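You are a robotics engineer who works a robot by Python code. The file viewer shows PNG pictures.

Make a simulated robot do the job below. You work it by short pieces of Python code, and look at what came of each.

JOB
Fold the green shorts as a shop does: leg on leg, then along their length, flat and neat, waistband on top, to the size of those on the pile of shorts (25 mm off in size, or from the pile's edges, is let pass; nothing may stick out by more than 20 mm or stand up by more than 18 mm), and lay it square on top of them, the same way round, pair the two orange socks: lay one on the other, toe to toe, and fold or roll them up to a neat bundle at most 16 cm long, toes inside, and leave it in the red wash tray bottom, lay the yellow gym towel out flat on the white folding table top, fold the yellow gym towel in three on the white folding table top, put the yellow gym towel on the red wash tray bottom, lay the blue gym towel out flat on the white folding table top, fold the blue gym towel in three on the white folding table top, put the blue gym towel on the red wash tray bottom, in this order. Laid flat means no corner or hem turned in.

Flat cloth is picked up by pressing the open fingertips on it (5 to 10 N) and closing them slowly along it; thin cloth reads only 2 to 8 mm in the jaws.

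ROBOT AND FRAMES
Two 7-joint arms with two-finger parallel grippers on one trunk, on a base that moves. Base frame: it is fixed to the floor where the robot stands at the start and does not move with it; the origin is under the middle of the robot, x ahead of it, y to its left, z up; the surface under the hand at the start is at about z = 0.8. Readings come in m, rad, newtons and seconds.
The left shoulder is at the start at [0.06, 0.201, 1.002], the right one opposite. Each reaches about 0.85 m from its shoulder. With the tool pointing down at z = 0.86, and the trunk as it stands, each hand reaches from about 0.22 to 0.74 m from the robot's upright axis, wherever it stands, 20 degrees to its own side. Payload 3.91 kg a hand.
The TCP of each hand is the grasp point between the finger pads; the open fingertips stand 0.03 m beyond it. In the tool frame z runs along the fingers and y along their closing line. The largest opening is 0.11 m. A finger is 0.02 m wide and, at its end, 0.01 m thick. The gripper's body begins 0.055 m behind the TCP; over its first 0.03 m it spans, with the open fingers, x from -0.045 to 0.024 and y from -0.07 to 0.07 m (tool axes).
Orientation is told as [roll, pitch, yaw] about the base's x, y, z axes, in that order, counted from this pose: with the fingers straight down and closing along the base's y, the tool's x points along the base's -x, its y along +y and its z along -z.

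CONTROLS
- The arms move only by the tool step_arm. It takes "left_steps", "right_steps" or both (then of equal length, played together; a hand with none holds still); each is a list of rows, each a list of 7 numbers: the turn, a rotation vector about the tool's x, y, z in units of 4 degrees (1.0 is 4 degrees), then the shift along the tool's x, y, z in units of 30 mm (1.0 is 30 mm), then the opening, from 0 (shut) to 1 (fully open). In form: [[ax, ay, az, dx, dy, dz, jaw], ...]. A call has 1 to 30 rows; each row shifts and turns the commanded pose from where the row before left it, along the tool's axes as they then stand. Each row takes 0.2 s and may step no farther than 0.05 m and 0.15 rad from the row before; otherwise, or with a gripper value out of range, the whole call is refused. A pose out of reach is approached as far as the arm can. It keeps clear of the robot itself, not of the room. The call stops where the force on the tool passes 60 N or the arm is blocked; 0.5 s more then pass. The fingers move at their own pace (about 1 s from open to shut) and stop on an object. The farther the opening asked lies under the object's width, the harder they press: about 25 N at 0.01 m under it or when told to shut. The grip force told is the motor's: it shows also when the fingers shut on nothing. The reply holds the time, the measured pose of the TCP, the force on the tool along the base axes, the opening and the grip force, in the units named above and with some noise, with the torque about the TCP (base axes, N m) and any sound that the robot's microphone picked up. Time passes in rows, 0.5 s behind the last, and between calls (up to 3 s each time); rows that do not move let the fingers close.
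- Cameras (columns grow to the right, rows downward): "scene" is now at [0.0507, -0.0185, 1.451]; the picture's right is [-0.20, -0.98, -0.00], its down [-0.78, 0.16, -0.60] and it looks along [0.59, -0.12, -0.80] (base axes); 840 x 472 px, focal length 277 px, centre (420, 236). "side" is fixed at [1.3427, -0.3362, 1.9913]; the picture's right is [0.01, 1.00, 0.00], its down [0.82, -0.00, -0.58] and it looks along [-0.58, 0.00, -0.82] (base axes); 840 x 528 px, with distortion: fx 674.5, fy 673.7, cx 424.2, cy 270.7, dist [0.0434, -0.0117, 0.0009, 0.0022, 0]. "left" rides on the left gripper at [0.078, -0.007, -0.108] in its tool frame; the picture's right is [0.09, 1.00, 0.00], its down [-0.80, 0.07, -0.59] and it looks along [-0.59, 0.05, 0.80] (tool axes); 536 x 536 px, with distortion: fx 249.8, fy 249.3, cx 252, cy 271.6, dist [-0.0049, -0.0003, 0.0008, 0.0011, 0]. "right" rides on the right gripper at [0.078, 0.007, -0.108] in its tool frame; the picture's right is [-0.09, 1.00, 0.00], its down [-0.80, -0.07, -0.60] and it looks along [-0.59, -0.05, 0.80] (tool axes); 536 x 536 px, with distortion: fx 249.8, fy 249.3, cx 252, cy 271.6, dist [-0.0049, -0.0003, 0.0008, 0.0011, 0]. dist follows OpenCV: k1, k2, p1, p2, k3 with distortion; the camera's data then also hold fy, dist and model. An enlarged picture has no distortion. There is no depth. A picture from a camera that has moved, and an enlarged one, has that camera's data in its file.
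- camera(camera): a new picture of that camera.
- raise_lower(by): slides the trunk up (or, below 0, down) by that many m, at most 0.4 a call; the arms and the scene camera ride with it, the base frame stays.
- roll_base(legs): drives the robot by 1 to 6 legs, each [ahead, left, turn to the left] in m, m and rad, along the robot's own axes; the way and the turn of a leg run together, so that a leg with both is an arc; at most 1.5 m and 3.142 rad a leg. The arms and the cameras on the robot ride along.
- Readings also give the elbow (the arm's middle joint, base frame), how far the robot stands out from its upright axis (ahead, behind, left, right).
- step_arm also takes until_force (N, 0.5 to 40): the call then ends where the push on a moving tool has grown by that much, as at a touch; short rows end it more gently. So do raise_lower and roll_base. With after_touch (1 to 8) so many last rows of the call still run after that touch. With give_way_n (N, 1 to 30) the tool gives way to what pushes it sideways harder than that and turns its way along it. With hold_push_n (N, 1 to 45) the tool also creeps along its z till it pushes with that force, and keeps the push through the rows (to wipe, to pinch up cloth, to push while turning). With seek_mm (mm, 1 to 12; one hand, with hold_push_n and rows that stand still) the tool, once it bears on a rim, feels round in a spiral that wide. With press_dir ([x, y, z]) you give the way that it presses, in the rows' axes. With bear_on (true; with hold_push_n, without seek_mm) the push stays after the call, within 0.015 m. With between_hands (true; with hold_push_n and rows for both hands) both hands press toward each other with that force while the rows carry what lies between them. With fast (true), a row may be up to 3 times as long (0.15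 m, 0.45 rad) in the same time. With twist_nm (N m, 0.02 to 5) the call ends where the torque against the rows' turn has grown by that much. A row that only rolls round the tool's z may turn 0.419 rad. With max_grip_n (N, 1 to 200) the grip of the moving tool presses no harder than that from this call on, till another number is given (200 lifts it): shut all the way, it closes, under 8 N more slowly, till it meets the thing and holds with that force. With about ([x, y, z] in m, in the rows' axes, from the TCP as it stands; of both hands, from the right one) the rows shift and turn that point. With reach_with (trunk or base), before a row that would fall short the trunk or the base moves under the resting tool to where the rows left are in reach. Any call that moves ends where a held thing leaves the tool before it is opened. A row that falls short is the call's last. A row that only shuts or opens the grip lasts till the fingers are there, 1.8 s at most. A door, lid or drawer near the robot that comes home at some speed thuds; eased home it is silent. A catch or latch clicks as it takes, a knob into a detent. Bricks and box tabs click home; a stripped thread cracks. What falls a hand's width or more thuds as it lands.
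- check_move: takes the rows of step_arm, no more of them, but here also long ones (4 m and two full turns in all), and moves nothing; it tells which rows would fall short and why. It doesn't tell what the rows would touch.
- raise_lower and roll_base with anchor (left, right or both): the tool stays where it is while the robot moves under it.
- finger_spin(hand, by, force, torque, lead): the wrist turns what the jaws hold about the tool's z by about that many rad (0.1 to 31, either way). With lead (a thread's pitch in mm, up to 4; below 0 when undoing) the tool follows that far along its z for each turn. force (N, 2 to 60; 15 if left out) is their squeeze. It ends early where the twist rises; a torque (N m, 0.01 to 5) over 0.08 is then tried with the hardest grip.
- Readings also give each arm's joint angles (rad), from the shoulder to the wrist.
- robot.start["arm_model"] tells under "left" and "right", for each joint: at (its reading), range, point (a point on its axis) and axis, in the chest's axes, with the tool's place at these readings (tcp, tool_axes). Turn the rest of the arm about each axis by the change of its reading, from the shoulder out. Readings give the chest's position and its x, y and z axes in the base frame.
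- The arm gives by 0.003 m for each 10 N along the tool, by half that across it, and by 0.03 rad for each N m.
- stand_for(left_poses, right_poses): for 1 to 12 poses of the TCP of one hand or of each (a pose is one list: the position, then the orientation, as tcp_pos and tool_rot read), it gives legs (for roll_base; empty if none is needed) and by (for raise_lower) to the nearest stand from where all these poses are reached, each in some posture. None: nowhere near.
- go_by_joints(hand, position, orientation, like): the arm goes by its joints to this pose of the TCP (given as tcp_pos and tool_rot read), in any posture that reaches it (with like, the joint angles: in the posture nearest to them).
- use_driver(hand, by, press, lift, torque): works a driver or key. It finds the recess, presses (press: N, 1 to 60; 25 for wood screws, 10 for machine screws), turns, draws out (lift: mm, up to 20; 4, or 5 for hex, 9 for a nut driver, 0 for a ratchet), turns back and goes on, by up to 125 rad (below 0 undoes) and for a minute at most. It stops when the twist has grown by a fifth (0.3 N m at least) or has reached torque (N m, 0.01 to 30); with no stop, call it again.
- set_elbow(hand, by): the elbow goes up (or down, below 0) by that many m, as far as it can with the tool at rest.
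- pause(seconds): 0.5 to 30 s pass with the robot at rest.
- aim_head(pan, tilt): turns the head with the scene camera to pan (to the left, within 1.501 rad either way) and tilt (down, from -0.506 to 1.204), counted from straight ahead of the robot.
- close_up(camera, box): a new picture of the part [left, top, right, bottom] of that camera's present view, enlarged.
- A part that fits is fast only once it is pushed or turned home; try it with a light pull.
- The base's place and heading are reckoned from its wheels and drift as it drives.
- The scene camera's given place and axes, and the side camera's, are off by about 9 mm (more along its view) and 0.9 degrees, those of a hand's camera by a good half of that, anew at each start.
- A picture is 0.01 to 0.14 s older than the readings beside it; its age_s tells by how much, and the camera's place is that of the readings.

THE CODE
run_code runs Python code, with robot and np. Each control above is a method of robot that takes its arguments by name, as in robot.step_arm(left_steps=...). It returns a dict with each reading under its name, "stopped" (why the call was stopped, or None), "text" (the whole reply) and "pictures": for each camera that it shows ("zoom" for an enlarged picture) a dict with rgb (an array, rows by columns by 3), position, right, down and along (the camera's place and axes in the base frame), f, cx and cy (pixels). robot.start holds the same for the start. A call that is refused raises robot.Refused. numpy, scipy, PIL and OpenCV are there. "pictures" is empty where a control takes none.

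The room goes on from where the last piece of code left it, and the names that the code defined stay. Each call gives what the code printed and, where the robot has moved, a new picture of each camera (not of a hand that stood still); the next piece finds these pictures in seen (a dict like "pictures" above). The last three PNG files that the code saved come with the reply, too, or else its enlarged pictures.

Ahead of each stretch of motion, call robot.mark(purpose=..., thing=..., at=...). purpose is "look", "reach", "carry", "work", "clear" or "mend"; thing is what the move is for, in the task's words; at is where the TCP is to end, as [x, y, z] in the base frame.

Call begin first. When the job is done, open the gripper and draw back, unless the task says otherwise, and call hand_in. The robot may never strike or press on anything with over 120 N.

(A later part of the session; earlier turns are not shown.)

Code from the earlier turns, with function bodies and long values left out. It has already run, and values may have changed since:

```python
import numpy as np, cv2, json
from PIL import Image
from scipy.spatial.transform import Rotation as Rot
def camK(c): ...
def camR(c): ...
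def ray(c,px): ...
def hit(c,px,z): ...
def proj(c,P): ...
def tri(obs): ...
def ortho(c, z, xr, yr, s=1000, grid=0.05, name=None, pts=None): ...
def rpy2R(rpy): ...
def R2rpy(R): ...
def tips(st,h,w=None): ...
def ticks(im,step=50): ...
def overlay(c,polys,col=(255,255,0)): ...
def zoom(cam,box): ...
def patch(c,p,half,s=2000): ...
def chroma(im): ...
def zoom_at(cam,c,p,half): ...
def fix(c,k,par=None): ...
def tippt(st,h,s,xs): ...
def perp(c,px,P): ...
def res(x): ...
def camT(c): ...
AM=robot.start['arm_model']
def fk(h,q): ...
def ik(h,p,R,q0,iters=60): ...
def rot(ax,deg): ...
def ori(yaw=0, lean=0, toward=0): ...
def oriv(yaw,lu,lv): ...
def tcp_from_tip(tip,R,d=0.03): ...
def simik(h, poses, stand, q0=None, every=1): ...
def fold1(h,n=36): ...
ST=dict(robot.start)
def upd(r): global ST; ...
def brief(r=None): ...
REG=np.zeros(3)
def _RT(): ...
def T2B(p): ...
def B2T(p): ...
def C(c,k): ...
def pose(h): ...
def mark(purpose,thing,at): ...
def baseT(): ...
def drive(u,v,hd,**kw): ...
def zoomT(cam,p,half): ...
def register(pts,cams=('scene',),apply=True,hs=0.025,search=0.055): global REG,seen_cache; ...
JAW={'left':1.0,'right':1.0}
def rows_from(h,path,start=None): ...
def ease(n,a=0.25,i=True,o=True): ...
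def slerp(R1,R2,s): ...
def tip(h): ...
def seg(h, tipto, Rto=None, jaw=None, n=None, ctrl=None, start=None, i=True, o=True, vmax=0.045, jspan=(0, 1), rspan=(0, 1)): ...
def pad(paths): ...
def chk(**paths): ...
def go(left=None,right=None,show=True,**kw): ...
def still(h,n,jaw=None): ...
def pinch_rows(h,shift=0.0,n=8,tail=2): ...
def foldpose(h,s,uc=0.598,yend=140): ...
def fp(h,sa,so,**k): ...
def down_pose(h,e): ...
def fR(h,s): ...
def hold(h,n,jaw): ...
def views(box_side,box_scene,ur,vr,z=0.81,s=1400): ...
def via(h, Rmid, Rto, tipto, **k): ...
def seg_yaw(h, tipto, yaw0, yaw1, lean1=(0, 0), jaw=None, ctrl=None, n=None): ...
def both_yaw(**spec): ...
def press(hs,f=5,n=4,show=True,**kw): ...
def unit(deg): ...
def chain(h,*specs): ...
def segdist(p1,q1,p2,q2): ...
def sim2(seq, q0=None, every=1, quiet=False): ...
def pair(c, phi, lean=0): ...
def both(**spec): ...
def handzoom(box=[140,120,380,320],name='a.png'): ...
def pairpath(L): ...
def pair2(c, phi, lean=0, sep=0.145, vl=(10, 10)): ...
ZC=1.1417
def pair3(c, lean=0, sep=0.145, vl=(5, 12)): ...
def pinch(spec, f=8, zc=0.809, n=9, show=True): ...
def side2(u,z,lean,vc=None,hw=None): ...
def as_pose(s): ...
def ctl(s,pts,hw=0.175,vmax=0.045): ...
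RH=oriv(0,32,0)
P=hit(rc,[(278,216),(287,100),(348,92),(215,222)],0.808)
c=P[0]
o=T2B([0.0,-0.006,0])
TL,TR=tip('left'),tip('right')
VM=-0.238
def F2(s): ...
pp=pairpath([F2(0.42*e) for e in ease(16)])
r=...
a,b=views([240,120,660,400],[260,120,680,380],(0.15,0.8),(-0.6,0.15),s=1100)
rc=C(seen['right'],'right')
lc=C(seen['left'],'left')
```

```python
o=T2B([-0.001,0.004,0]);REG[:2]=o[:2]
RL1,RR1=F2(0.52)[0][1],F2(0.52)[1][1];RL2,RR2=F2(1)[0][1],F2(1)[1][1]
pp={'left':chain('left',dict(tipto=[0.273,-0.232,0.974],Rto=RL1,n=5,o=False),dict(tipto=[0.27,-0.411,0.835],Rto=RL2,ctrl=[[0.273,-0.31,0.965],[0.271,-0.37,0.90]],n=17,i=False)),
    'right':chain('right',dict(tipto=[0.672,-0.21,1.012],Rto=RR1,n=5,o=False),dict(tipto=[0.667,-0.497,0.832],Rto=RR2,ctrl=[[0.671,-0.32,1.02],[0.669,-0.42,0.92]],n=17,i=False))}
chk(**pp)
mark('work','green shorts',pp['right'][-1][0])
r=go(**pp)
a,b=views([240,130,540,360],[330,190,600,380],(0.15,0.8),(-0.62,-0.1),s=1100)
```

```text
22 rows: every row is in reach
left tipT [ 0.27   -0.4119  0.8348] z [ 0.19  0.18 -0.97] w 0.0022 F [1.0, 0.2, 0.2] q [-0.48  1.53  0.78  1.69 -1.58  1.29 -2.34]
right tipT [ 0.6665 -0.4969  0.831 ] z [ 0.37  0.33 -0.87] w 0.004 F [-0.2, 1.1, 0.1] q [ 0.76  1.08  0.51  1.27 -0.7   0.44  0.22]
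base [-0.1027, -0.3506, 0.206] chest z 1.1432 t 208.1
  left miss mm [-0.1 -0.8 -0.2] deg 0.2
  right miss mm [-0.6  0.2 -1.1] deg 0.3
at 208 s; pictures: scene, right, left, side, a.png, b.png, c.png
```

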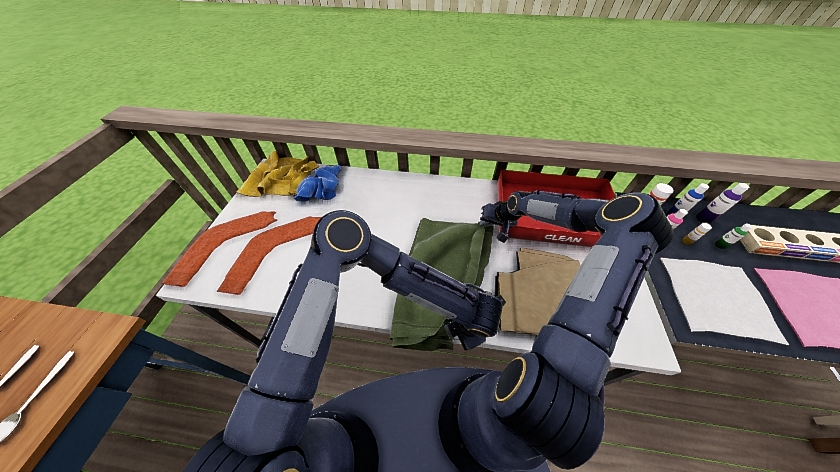

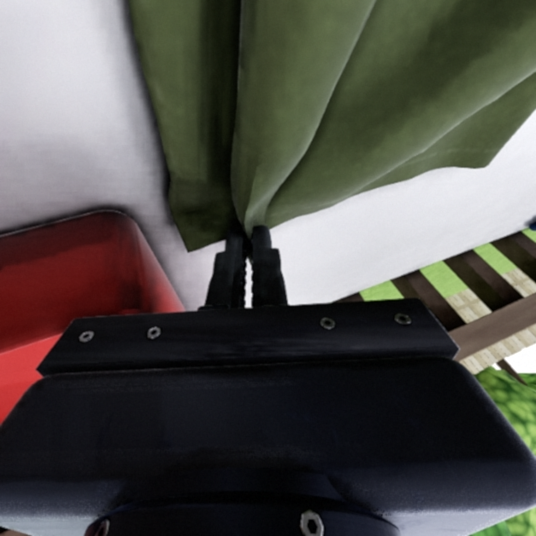

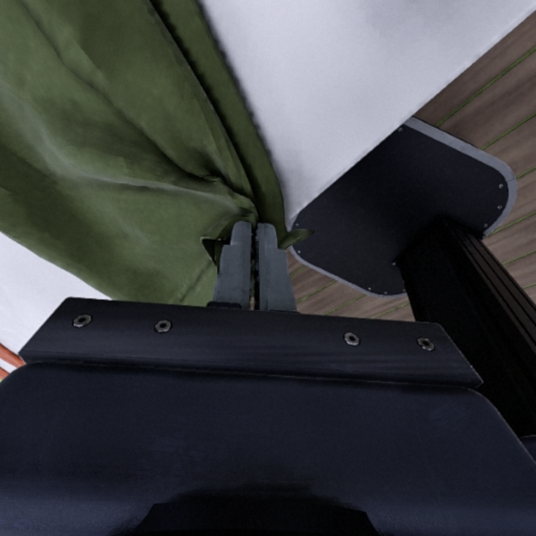

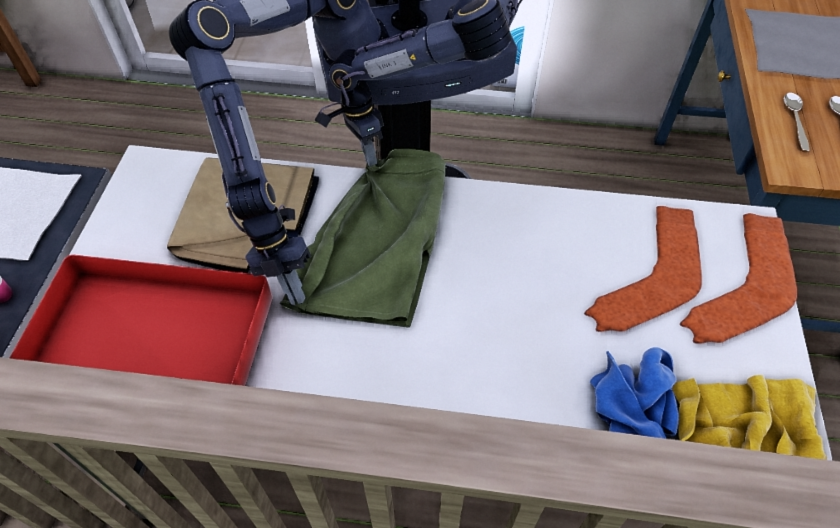

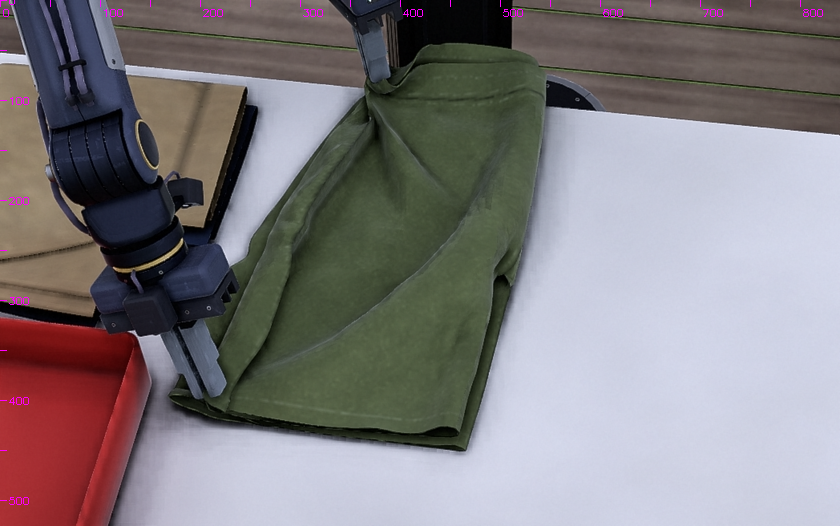

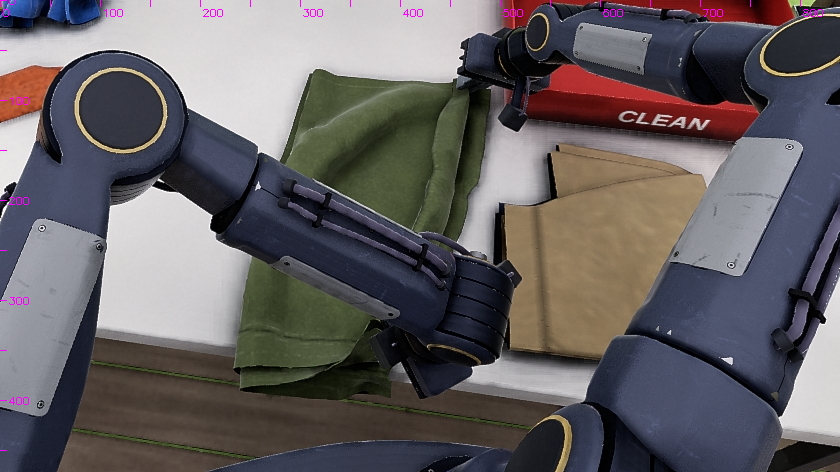

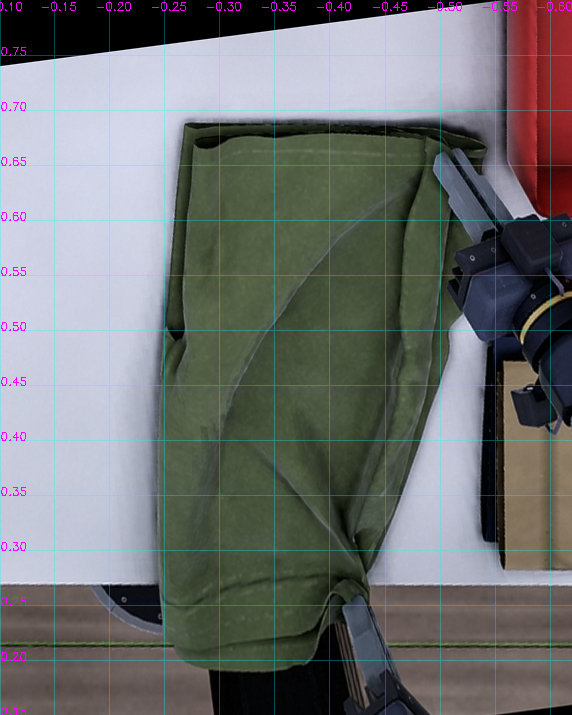

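```python
mark('clear','green shorts',[0.58,-0.44,0.90])
def opening(h,jaw,n=3,d=(0,0,0.002)):
    p,R=pose(h);j0=JAW[h];return [(p+np.array(d)*(i+1)/n,R,j0+(jaw-j0)*min(1,(i+1)/(n-1))) for i in range(n)]
pl=opening('left',0.28,4);pr=opening('right',0.22,4,d=(0,0.003,0.003))
pl+=seg('left',[0.28,-0.27,0.95],ori(-170,0,0),jaw=0.4,start=pl[-1],ctrl=[[0.26,-0.42,0.94]],n=14)
pr+=seg('right',[0.585,-0.435,0.885],ori(80),jaw=0.6,start=pr[-1],ctrl=[[0.65,-0.495,0.90]],n=14,jspan=(0.4,1),rspan=(0.1,1))
chk(left=pl,right=pr)
r=go(left=pl,right=pr)
a,b=views([240,130,540,360],[330,190,600,380],(0.15,0.8),(-0.62,-0.1),s=1100)
```

```text
18 rows: every row is in reach
Traceback (most recent call last):
  File "code70", line 9, in <module>
    r=go(left=pl,right=pr)
  File "code13", line 52, in go
    r=upd(robot.step_arm(**{h+'_steps':x[a:a+30] for h,x in rows.items()},**kw))
          ~~~~~~~~~~~~~~^^^^^^^^^^^^^^^^^^^^^^^^^^^^^^^^^^^^^^^^^^^^^^^^^^^^^^^
Refused: row 8 steps farther than a row can; nothing moved
at 208 s; pictures: scene, side
```

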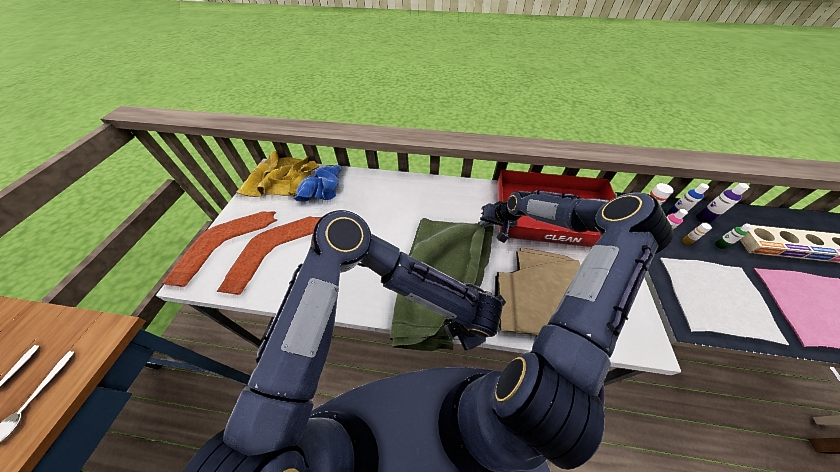

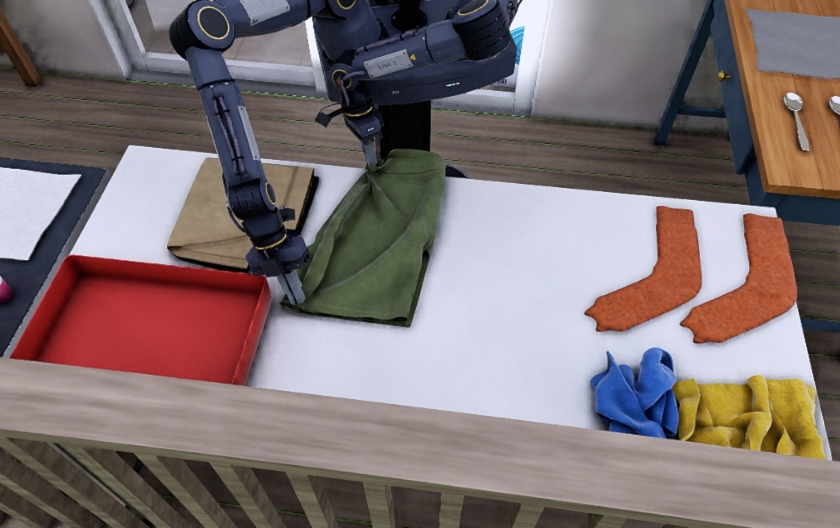

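```python
def subdiv(paths):
    prev={h:(*pose(h),JAW[h]) for h in paths};out={h:[] for h in paths}
    for i in range(len(next(iter(paths.values())))):
        k=1
        for h in paths:
            p,R,j=prev[h];q,Q,_=paths[h][i]
            k=max(k,int(np.ceil(np.linalg.norm(q-p)/0.049)),int(np.ceil(Rot.from_matrix(R.T@Q).magnitude()/0.148)))
        for h in paths:
            p,R,j=prev[h];q,Q,jj=paths[h][i]
            for m in range(1,k+1): out[h].append((p+(q-p)*m/k,slerp(R,Q,m/k),j+(jj-j)*m/k))
            prev[h]=paths[h][i]
    return out
_go=go
def go(left=None,right=None,**kw):
    return _go(**subdiv(pad({h:p for h,p in(('left',left),('right',right)) if p})),**kw)
pl=opening('left',0.28,4);pr=opening('right',0.22,4,d=(0,0.003,0.003))
pl+=seg('left',[0.29,-0.22,0.95],ori(-160,0,0),jaw=0.4,start=pl[-1],ctrl=[[0.26,-0.42,0.94]],n=17)
pr+=seg('right',[0.585,-0.435,0.885],ori(80),jaw=0.6,start=pr[-1],ctrl=[[0.65,-0.495,0.90]],n=17,jspan=(0.4,1),rspan=(0.1,1))
r=go(left=pl,right=pr)
a,b=views([240,130,540,360],[330,190,600,380],(0.15,0.8),(-0.62,-0.1),s=1100)
```

```text
left tipT [ 0.29   -0.2209  0.9511] z [ 0.  0. -1.] w 0.0443 F [0.7, -0.1, -0.1] q [ 0.17  1.04  0.99  1.95 -1.22  1.25 -1.64]
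right tipT [ 0.5849 -0.4358  0.8858] z [-0.  0. -1.] w 0.0662 F [0.2, 0.3, 0.3] q [ 0.51  1.03  0.6   1.26 -0.98  1.12 -0.7 ]
base [-0.1027, -0.3506, 0.206] chest z 1.1429 t 212.7
  left miss mm [-0.1 -0.9  1.1] deg 0.3
  right miss mm [ 0.  -0.9  0.8] deg 0.4
at 213 s; pictures: scene, right, left, side, a.png, b.png, c.png
```

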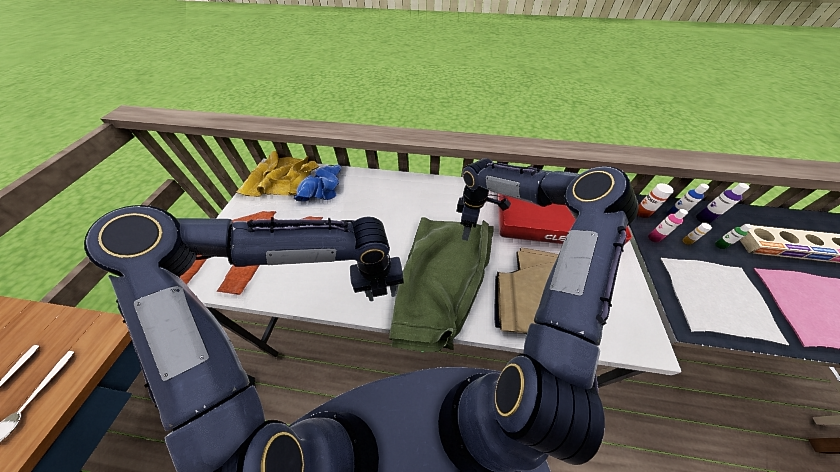

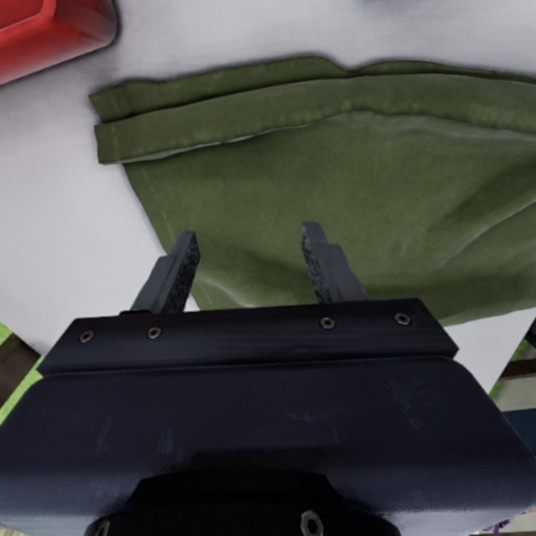

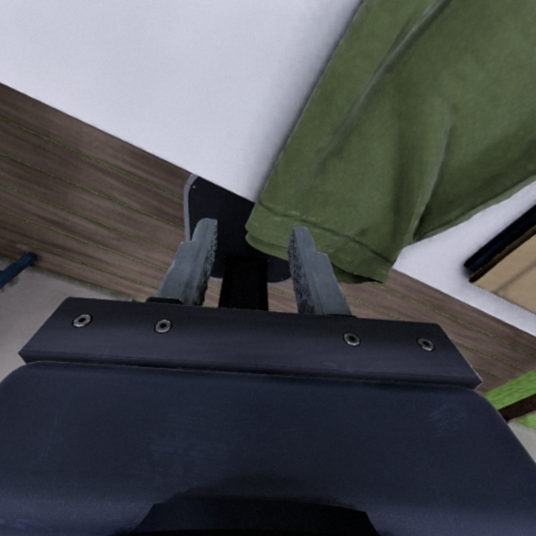

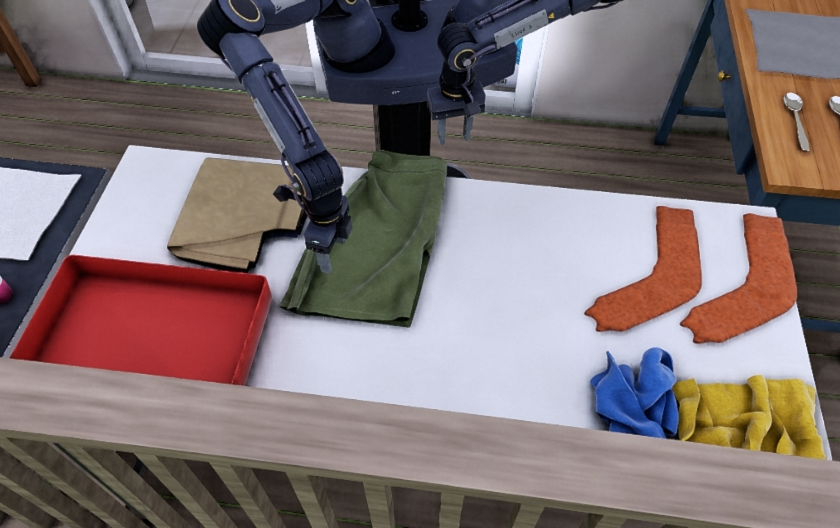

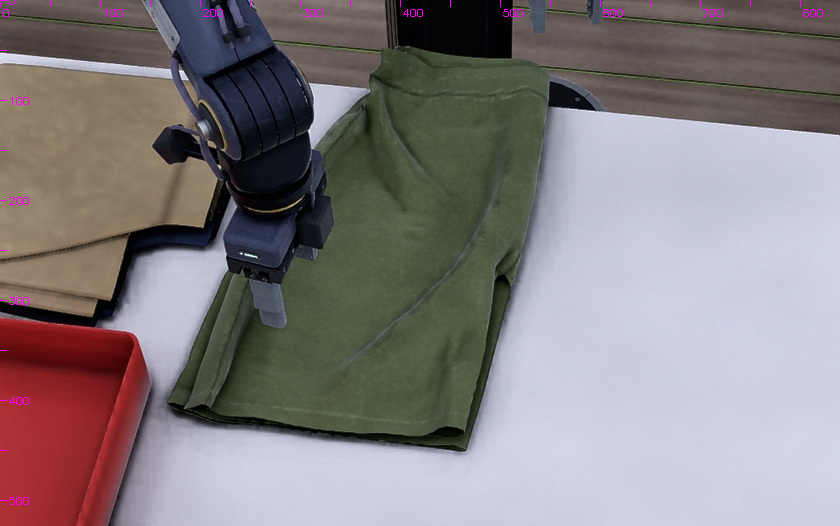

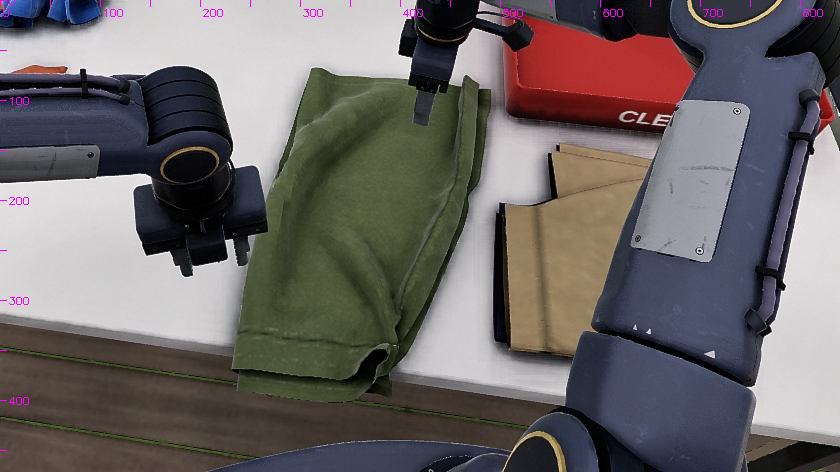

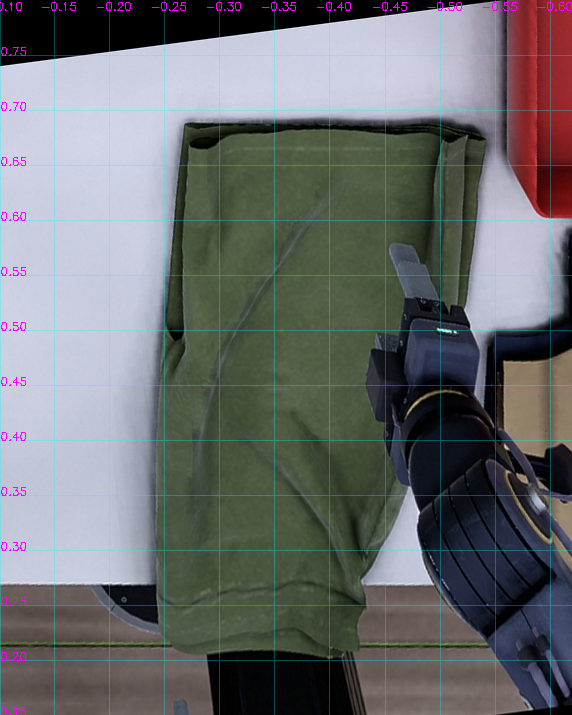

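```python
rc=C(seen['right'],'right');print(hit(rc,[(100,163),(220,142),(330,118),(440,120),(530,135)],0.828)[:,:2]);print(hit(rc,[(96,125),(220,95),(330,78),(440,74),(530,86)],0.815)[:,:2])
pp=chain('right',dict(tipto=[0.595,-0.455,0.817],Rto=ori(86),ctrl=[[0.593,-0.445,0.85]],n=5),dict(tipto=[0.592,-0.527,0.811],n=8),
   dict(tipto=[0.435,-0.415,0.817],Rto=ori(70),ctrl=[[0.59,-0.53,0.88],[0.44,-0.40,0.89]],n=12),dict(tipto=[0.413,-0.485,0.811],n=8),
   dict(tipto=[0.38,-0.50,0.90],ctrl=[[0.41,-0.485,0.87]],n=5))
chk(right=pp)
mark('work','green shorts',pp[-6][0])
r=go(right=pp)
a,b=views([240,130,540,360],[330,190,600,380],(0.15,0.8),(-0.62,-0.1),s=1100)
```

```text
[[ 0.685  -0.4959]
 [ 0.5929 -0.4866]
 [ 0.5151 -0.4819]
 [ 0.4415 -0.462 ]
 [ 0.3771 -0.4363]]
[[ 0.68   -0.519 ]
 [ 0.5854 -0.5132]
 [ 0.5103 -0.5037]
 [ 0.4384 -0.4877]
 [ 0.3766 -0.4655]]
38 rows: every row is in reach
left tipT [ 0.2902 -0.2206  0.9506] z [ 0.  0. -1.] w 0.0443 F [0.2, 0.0, -0.2] q [ 0.17  1.04  0.99  1.94 -1.22  1.25 -1.64]
right tipT [ 0.3792 -0.5     0.8993] z [-0. -0. -1.] w 0.0662 F [0.4, 0.4, 0.2] q [ 0.69  0.57  0.52  2.14 -1.07  0.71 -0.21]
base [-0.1027, -0.3506, 0.206] chest z 1.142 t 221.1
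  right miss mm [-0.8  0.  -0.7] deg 0.2
at 221 s; pictures: scene, right, side, a.png, b.png, c.png
```

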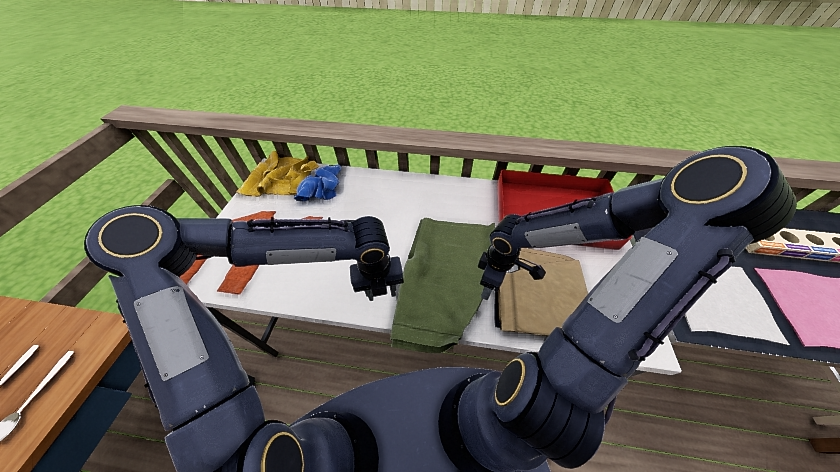

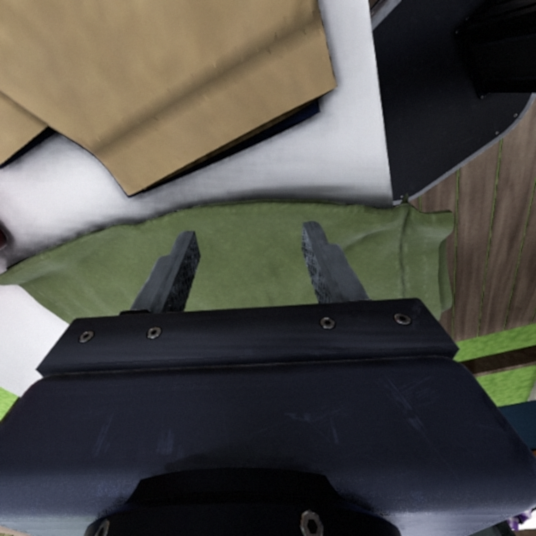

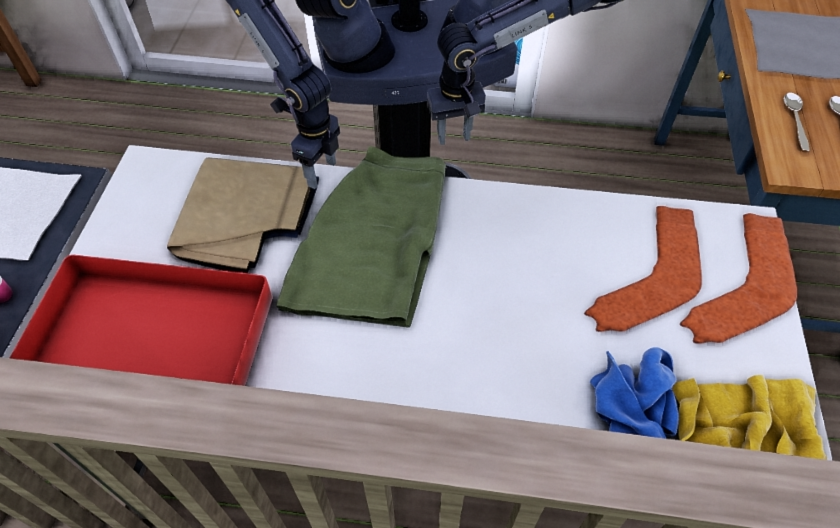

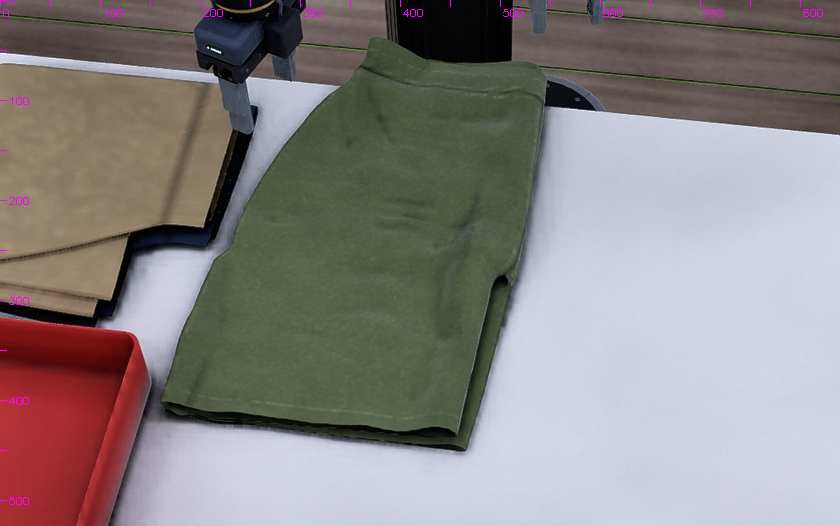

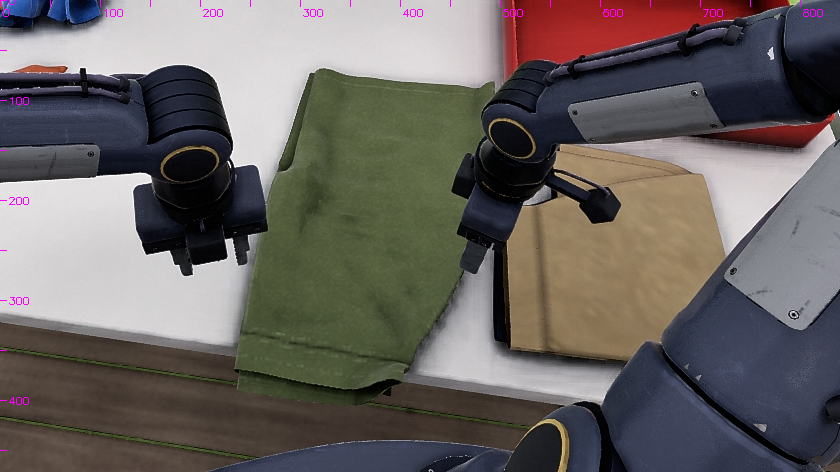

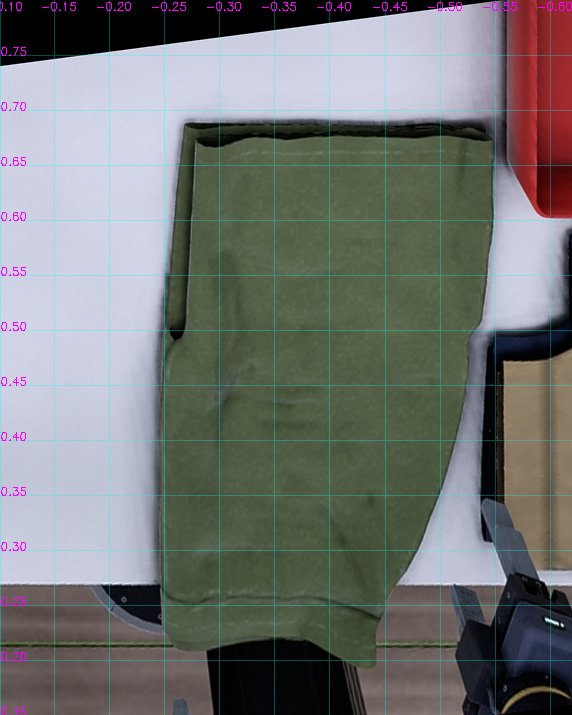

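```python
def pair4(c,phi,lean,sep=0.128,vl=12):
    Rz=rot([0,0,1],phi);out=[]
    for s in(1,-1):
        R=Rz@rot([0,-1,0],lean)@ori(-90*s,vl,-90*s);out.append((tcp_from_tip(np.array(c)+Rz@np.array([0,s*sep/2,0]),R),R))
    return out
qn={'left':np.array([0.3,0.9,0.7,1.9,-1.4,0.8,-0.4]),'right':np.array([0.3,0.9,0.7,1.9,-1.4,0.8,-0.4])}
for zc,ub in((ZC,-0.33),(ZC,-0.42),(1.0,-0.42)):
    print('clamp',zc,ub)
    q=sim2([((ub,-0.335,0,zc),*pair4([u,-0.335,z],0,l)) for u,z,l in[(0.15,0.88,40),(0.17,0.83,65),(0.19,0.80,85),(0.252,0.80,85)]],q0=qn,every=3)
print('lift')
q=sim2([((-0.42,-0.335,0,ZC),*pair4([u,-0.335,z],0,l)) for u,z,l in[(0.252,0.80,85),(0.27,0.88,75),(0.29,1.0,60)]],q0=q,every=2)
q=sim2([((-0.22,-0.335,0,ZC),*pair4([u,-0.335,z],0,l)) for u,z,l in[(0.49,1.0,60),(0.45,1.15,50),(0.42,1.28,45)]],q0=q,every=2)
print('turn')
for hd in(30,40):
    q2=sim2([((-0.08,-0.4,hd,ZC),*pair4([0.44-0.05*(ph-hd)/(90-hd),-0.15,1.28],ph,45)) for ph in np.linspace(hd,90,5)],q0=q,every=4)
    S=[(-0.64,1.19,40),(-0.72,1.19,35),(-0.82,1.09,20),(-0.74,1.02,5),(-0.66,0.93,-5),(-0.58,0.84,-15)]
    sim2([((-0.08,-0.88,hd,ZC),*pair4([0.385,v,z],90,l)) for v,z,l in S],q0=q2,every=1)
```

```text
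clamp 1.1417 -0.33
0 L [ 0.37  1.08  0.64  2.19 -2.55  0.91  0.55] R [ 0.38  1.08  0.64  2.19 -2.55  0.91  0.55] err 0.000 0.000 clear 0.14
1 L [-0.86  1.67 -0.67  2.1  -2.84  1.28  2.23] R [-0.86  1.68 -0.68  2.1  -2.84  1.29  2.25] err 0.012 0.013 clear 0.01
3 L [-0.7   1.94 -0.73  1.65 -2.63  1.43  2.1 ] R [-0.7   1.94 -0.74  1.65 -2.63  1.43  2.11] err 0.000 0.000 clear 0.01
clamp 1.1417 -0.42
0 L [ 0.33  1.1   0.61  1.89 -2.38  0.69  0.33] R [ 0.34  1.1   0.61  1.89 -2.38  0.68  0.33] err 0.000 0.000 clear 0.14
1 L [-0.69  1.57 -0.71  1.85 -2.84  1.08  2.14] R [-0.69  1.58 -0.71  1.85 -2.84  1.09  2.15] err 0.065 0.067 clear 0.00
3 L [-0.58  1.93 -0.85  1.36 -2.71  1.2   2.07] R [-0.57  1.93 -0.86  1.36 -2.71  1.2   2.08] err 0.000 0.000 clear 0.00
clamp 1.0 -0.42
0 L [ 0.25  0.74  0.71  1.9  -1.77  0.62 -0.05] R [ 0.26  0.73  0.71  1.9  -1.77  0.61 -0.06] err 0.000 0.000 clear 0.14
1 L [ 0.5   1.17  0.84  2.04 -2.84  1.04  0.41] R [ 0.52  1.19  0.86  2.04 -2.84  1.04  0.38] err 0.015 0.016 clear 0.14
3 L [-0.82  1.69 -1.02  1.69 -2.84  1.11  2.3 ] R [-0.82  1.7  -1.03  1.69 -2.84  1.12  2.32] err 0.000 0.000 clear 0.00
lift
0 L [-0.61  1.97 -0.91  1.36 -2.66  1.17  2.13] R [-0.61  1.97 -0.91  1.36 -2.66  1.17  2.13] err 0.000 0.000 clear 0.00
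1 L [-0.75  1.74 -1.03  1.56 -2.84  0.95  2.39] R [-0.75  1.75 -1.03  1.56 -2.84  0.95  2.4 ] err 0.042 0.042 clear 0.01
2 L [-0.13  0.94  0.05  1.57 -2.79  0.4   0.99] R [-0.13  0.94  0.05  1.57 -2.81  0.4   1.01] err 0.000 0.000 clear 0.14
0 L [-0.05  0.95  0.18  1.57 -2.7   0.43  0.82] R [-0.04  0.95  0.18  1.57 -2.71  0.43  0.83] err 0.000 0.000 clear 0.14
2 L [-1.12  0.84 -1.41  1.26 -2.26 -0.9   1.21] R [-1.12  0.83 -1.4   1.27 -2.27 -0.89  1.21] err 0.000 0.000 clear 0.14
turn
0 L [-1.4   0.87 -1.57  1.46 -2.25 -0.88  1.26] R [-1.34  0.71 -1.6   1.53 -2.28 -0.87  1.06] err 0.000 0.000 clear 0.13
4 L [-1.48  1.51 -2.12  1.28 -2.39 -1.5   2.38] R [-0.64  0.74 -1.03  0.96 -2.05 -1.59  0.29] err 0.000 0.000 clear 0.06
0 L [-1.54  1.63 -2.02  1.5  -2.27 -1.41  2.39] R [-0.68  0.79 -1.06  1.19 -2.08 -1.48  0.12] err 0.000 0.000 clear 0.06
1 L [-1.62  1.63 -2.    1.38 -2.25 -1.57  2.55] R [-0.7   0.7  -1.17  1.3  -2.21 -1.55  0.04] err 0.000 0.000 clear 0.04
2 L [-1.73  1.7  -1.81  1.44 -2.02 -1.58  2.77] R [-0.67  0.79 -1.3   1.51 -2.35 -1.47 -0.18] err 0.000 0.000 clear 0.02
3 L [-1.58  1.61 -1.64  1.72 -1.83 -1.37  2.45] R [-0.72  1.12 -1.27  1.32 -2.3  -1.46  0.07] err 0.000 0.000 clear 0.03
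4 L [-1.28  1.56 -1.43  1.8  -1.63 -1.23  2.1 ] R [-0.65  1.44 -1.23  0.98 -2.23 -1.51  0.34] err 0.000 0.000 clear 0.02
5 L [-0.85  1.57 -1.26  1.67 -1.52 -1.21  1.81] R [-0.18  1.8  -1.51  0.05 -1.96 -1.83  1.02] err 0.000 0.120 clear 0.14
0 L [-1.47  1.04 -1.56  1.34 -2.24 -0.93  1.49] R [-1.29  0.54 -1.68  1.58 -2.33 -0.9   0.87] err 0.000 0.000 clear 0.14
4 L [-1.53  1.51 -2.06  1.14 -2.34 -1.52  2.42] R [-0.63  0.6  -1.15  1.14 -2.11 -1.57  0.23] err 0.000 0.000 clear 0.06
0 L [-1.6   1.63 -1.96  1.37 -2.23 -1.42  2.42] R [-0.65  0.66 -1.17  1.35 -2.13 -1.45  0.06] err 0.000 0.000 clear 0.05
1 L [-1.68  1.62 -1.95  1.26 -2.21 -1.58  2.58] R [-0.68  0.57 -1.3   1.43 -2.27 -1.52 -0.01] err 0.000 0.000 clear 0.04
2 L [-1.79  1.7  -1.76  1.32 -1.99 -1.58  2.78] R [-0.61  0.67 -1.42  1.62 -2.39 -1.44 -0.24] err 0.000 0.000 clear 0.01
3 L [-1.64  1.62 -1.58  1.59 -1.82 -1.39  2.48] R [-0.64  1.03 -1.36  1.48 -2.31 -1.42 -0.01] err 0.000 0.000 clear 0.03
4 L [-1.36  1.59 -1.38  1.66 -1.65 -1.24  2.16] R [-0.58  1.36 -1.28  1.19 -2.23 -1.44  0.24] err 0.000 0.000 clear 0.02
5 L [-0.96  1.62 -1.22  1.51 -1.56 -1.21  1.91] R [-0.36  1.67 -1.28  0.53 -2.22 -1.62  0.67] err 0.000 0.000 clear 0.06
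at 221 s; pictures: none, as the robot has not moved
```

```python
import inspect
brief()
```

```text
left tipT [ 0.2902 -0.2206  0.9506] z [ 0.  0. -1.] w 0.0443 F [0.2, 0.0, -0.2] q [ 0.17  1.04  0.99  1.94 -1.22  1.25 -1.64]
right tipT [ 0.3792 -0.5     0.8993] z [-0. -0. -1.] w 0.0662 F [0.4, 0.4, 0.2] q [ 0.69  0.57  0.52  2.14 -1.07  0.71 -0.21]
base [-0.1027, -0.3506, 0.206] chest z 1.142 t 221.1
at 221 s; pictures: none, as the robot has not moved
```

```python
r=robot.camera(camera='side');Image.fromarray(r['pictures']['side']['rgb']).resize((1680,1056),Image.LANCZOS).save('a.png')
r=robot.camera(camera='scene');Image.fromarray(r['pictures']['scene']['rgb']).resize((1680,944),Image.LANCZOS).save('b.png')
c=C(zoom('side',[200,60,560,330]),'side');ortho(c,0.81,(0.15,0.8),(-0.9,-0.1),s=1400,name='c.png')
for h in('left','right'):print(np.round(AM[h]['range'],2).tolist())
```

```text
[[-2.25, 2.25], [-1.47, 2.06], [-2.57, 2.57], [0.03, 2.65], [-2.86, 2.86], [-2.01, 2.01], [-3.0, 3.0]]
[[-2.25, 2.25], [-1.47, 2.06], [-2.57, 2.57], [0.03, 2.65], [-2.86, 2.86], [-2.01, 2.01], [-3.0, 3.0]]
at 221 s; pictures: a.png, b.png, c.png
```

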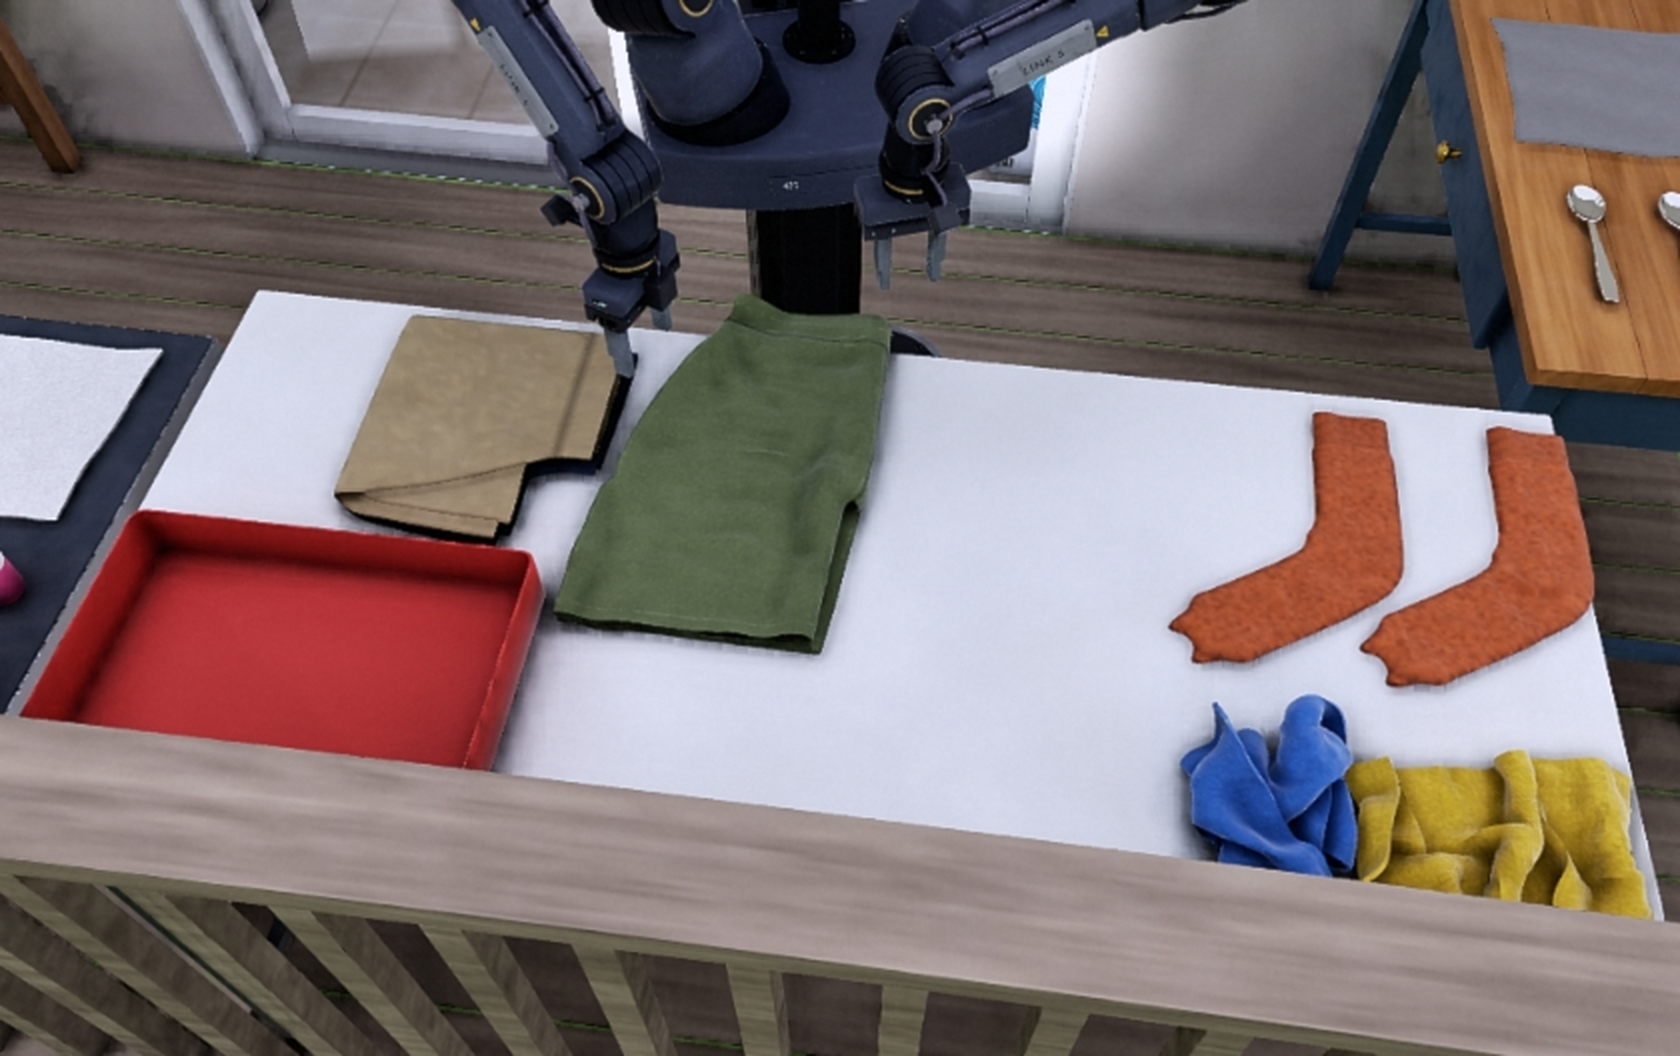

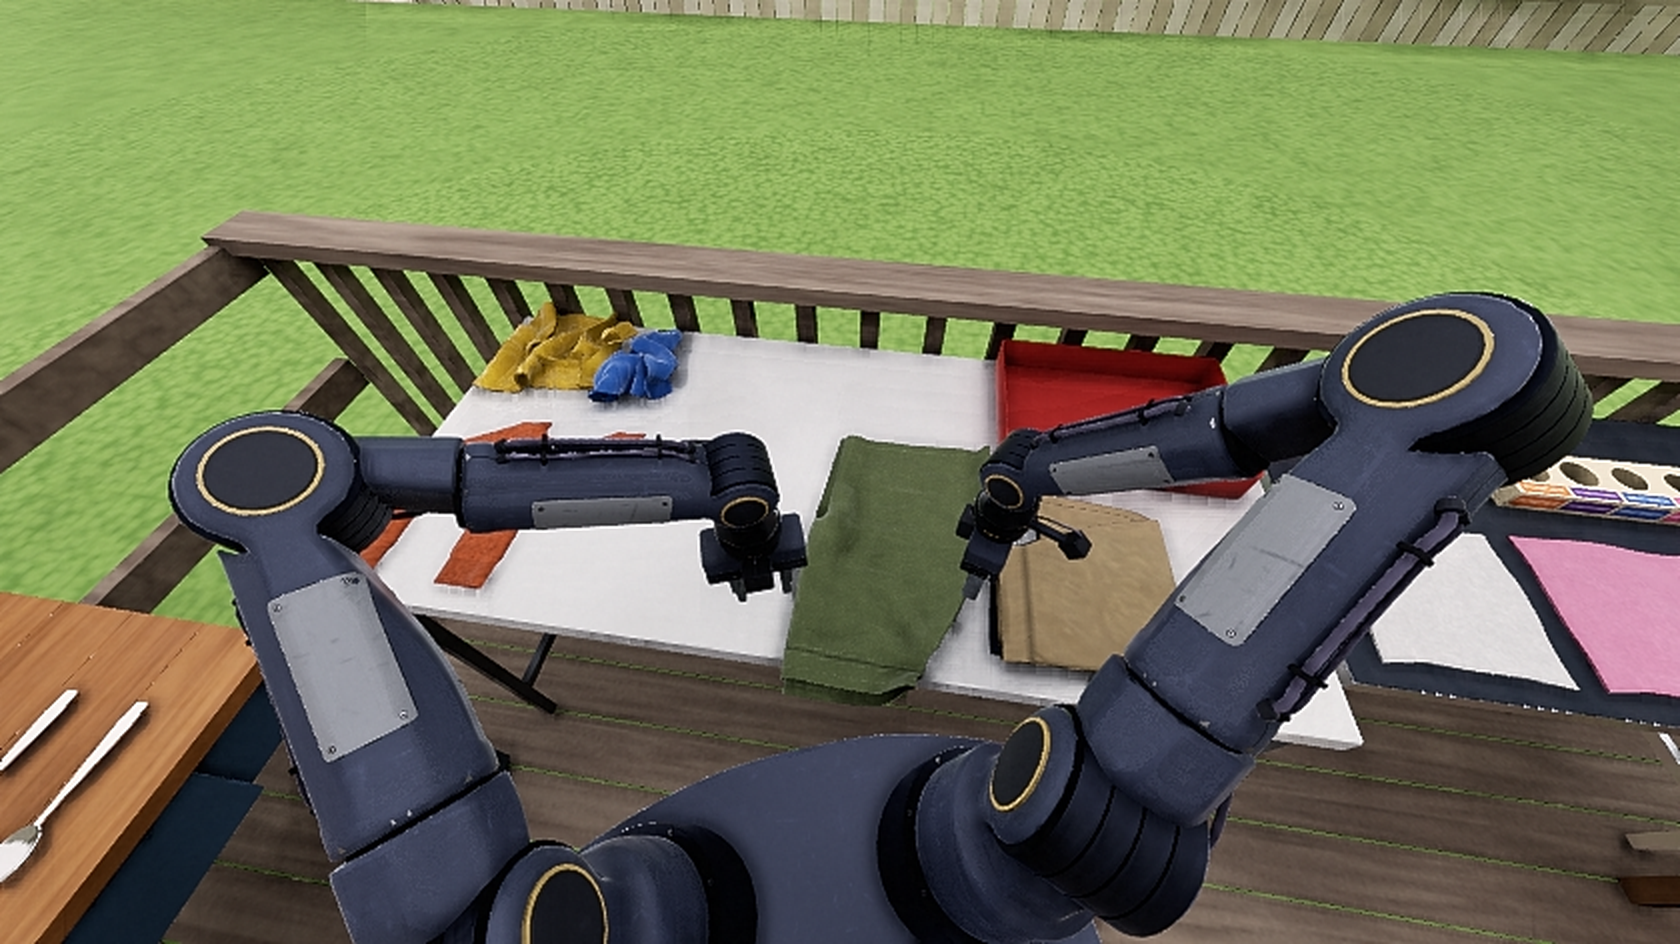

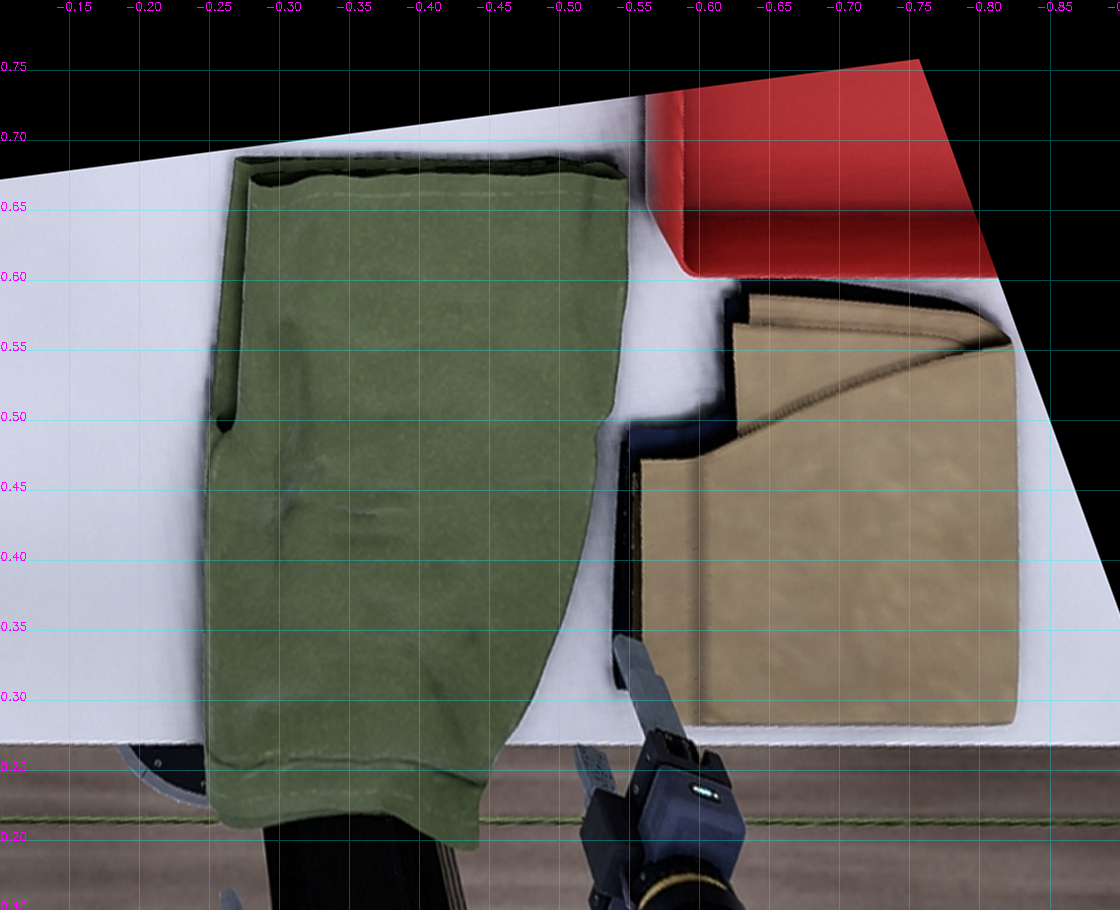

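```python
print(ST['chest_position'] if 'chest_position' in ST else [k for k in ST])
def chestz():
    for k in ST:
        if 'chest' in k and 'pos' in k: return ST[k][2]
def rel(P,stand):
    # a pose wanted with the robot at `stand`, told as the same pose relative to the robot as it now stands
    u0,v0,h0=baseT();Q=rot([0,0,1],h0-stand[2])
    return (Q@(P[0]-np.array([stand[0],stand[1],stand[3]]))+np.array([u0,v0,chestz()]),Q@P[1],0.5)
def chkseq(seq):
    L=[rel(s[1],s[0]) for s in seq];R=[rel(s[2],s[0]) for s in seq]
    try: return robot.check_move(left_steps=rows_from('left',L),right_steps=rows_from('right',R))['text']
    except robot.Refused as e: return 'REF '+str(e)
VG=-0.335
for zc in(1.14,0.95,0.85,0.75):
  for vl in(12,25,35):
    for ub in(-0.42,):
        st=(ub,VG,0,zc)
        seq=[(st,*pair4([0.10,VG,zc-0.2],0,20,0.25,vl)),(st,*pair4([0.17,VG,(zc-0.2+0.8)/2],0,60,0.18,vl)),(st,*pair4([0.20,VG,0.80],0,90,0.15,vl)),(st,*pair4([0.25,VG,0.80],0,90,0.128,vl))]
        print(zc,vl,ub,chkseq(seq)[:400])
```

```text
['stopped', 'text', 'clock', 'left_tcp_pos', 'left_tool_rot', 'left_wrist_force', 'left_torque', 'left_gripper_width', 'left_gripper_force', 'left_joint angles', 'left_elbow', 'right_tcp_pos', 'right_tool_rot', 'right_wrist_force', 'right_torque', 'right_gripper_width', 'right_gripper_force', 'right_joint angles', 'right_elbow', 'trunk travel left (down, up)', 'robot x, y, heading', 'stands out', 'chest position', 'chest axes', 'head pan, tilt', 'pictures', 'arm_model', 'stops so far', 'stopped in leg 1', "left joints allow a turn about the tool's z of", "right joints allow a turn about the tool's z of", 'the trunk leant on something, up to 11 N', 'left_mean force', 'right_mean force', 'taken']
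1.14 12 -0.42 every row is in reach
1.14 25 -0.42 every row is in reach
1.14 35 -0.42 every row is in reach
0.95 12 -0.42 every row is in reach
0.95 25 -0.42 every row is in reach
0.95 35 -0.42 every row is in reach
0.85 12 -0.42 every row is in reach
0.85 25 -0.42 every row is in reach
0.85 35 -0.42 every row is in reach
0.75 12 -0.42 every row is in reach
0.75 25 -0.42 every row is in reach
0.75 35 -0.42 every row is in reach
at 221 s; pictures: scene, side
```

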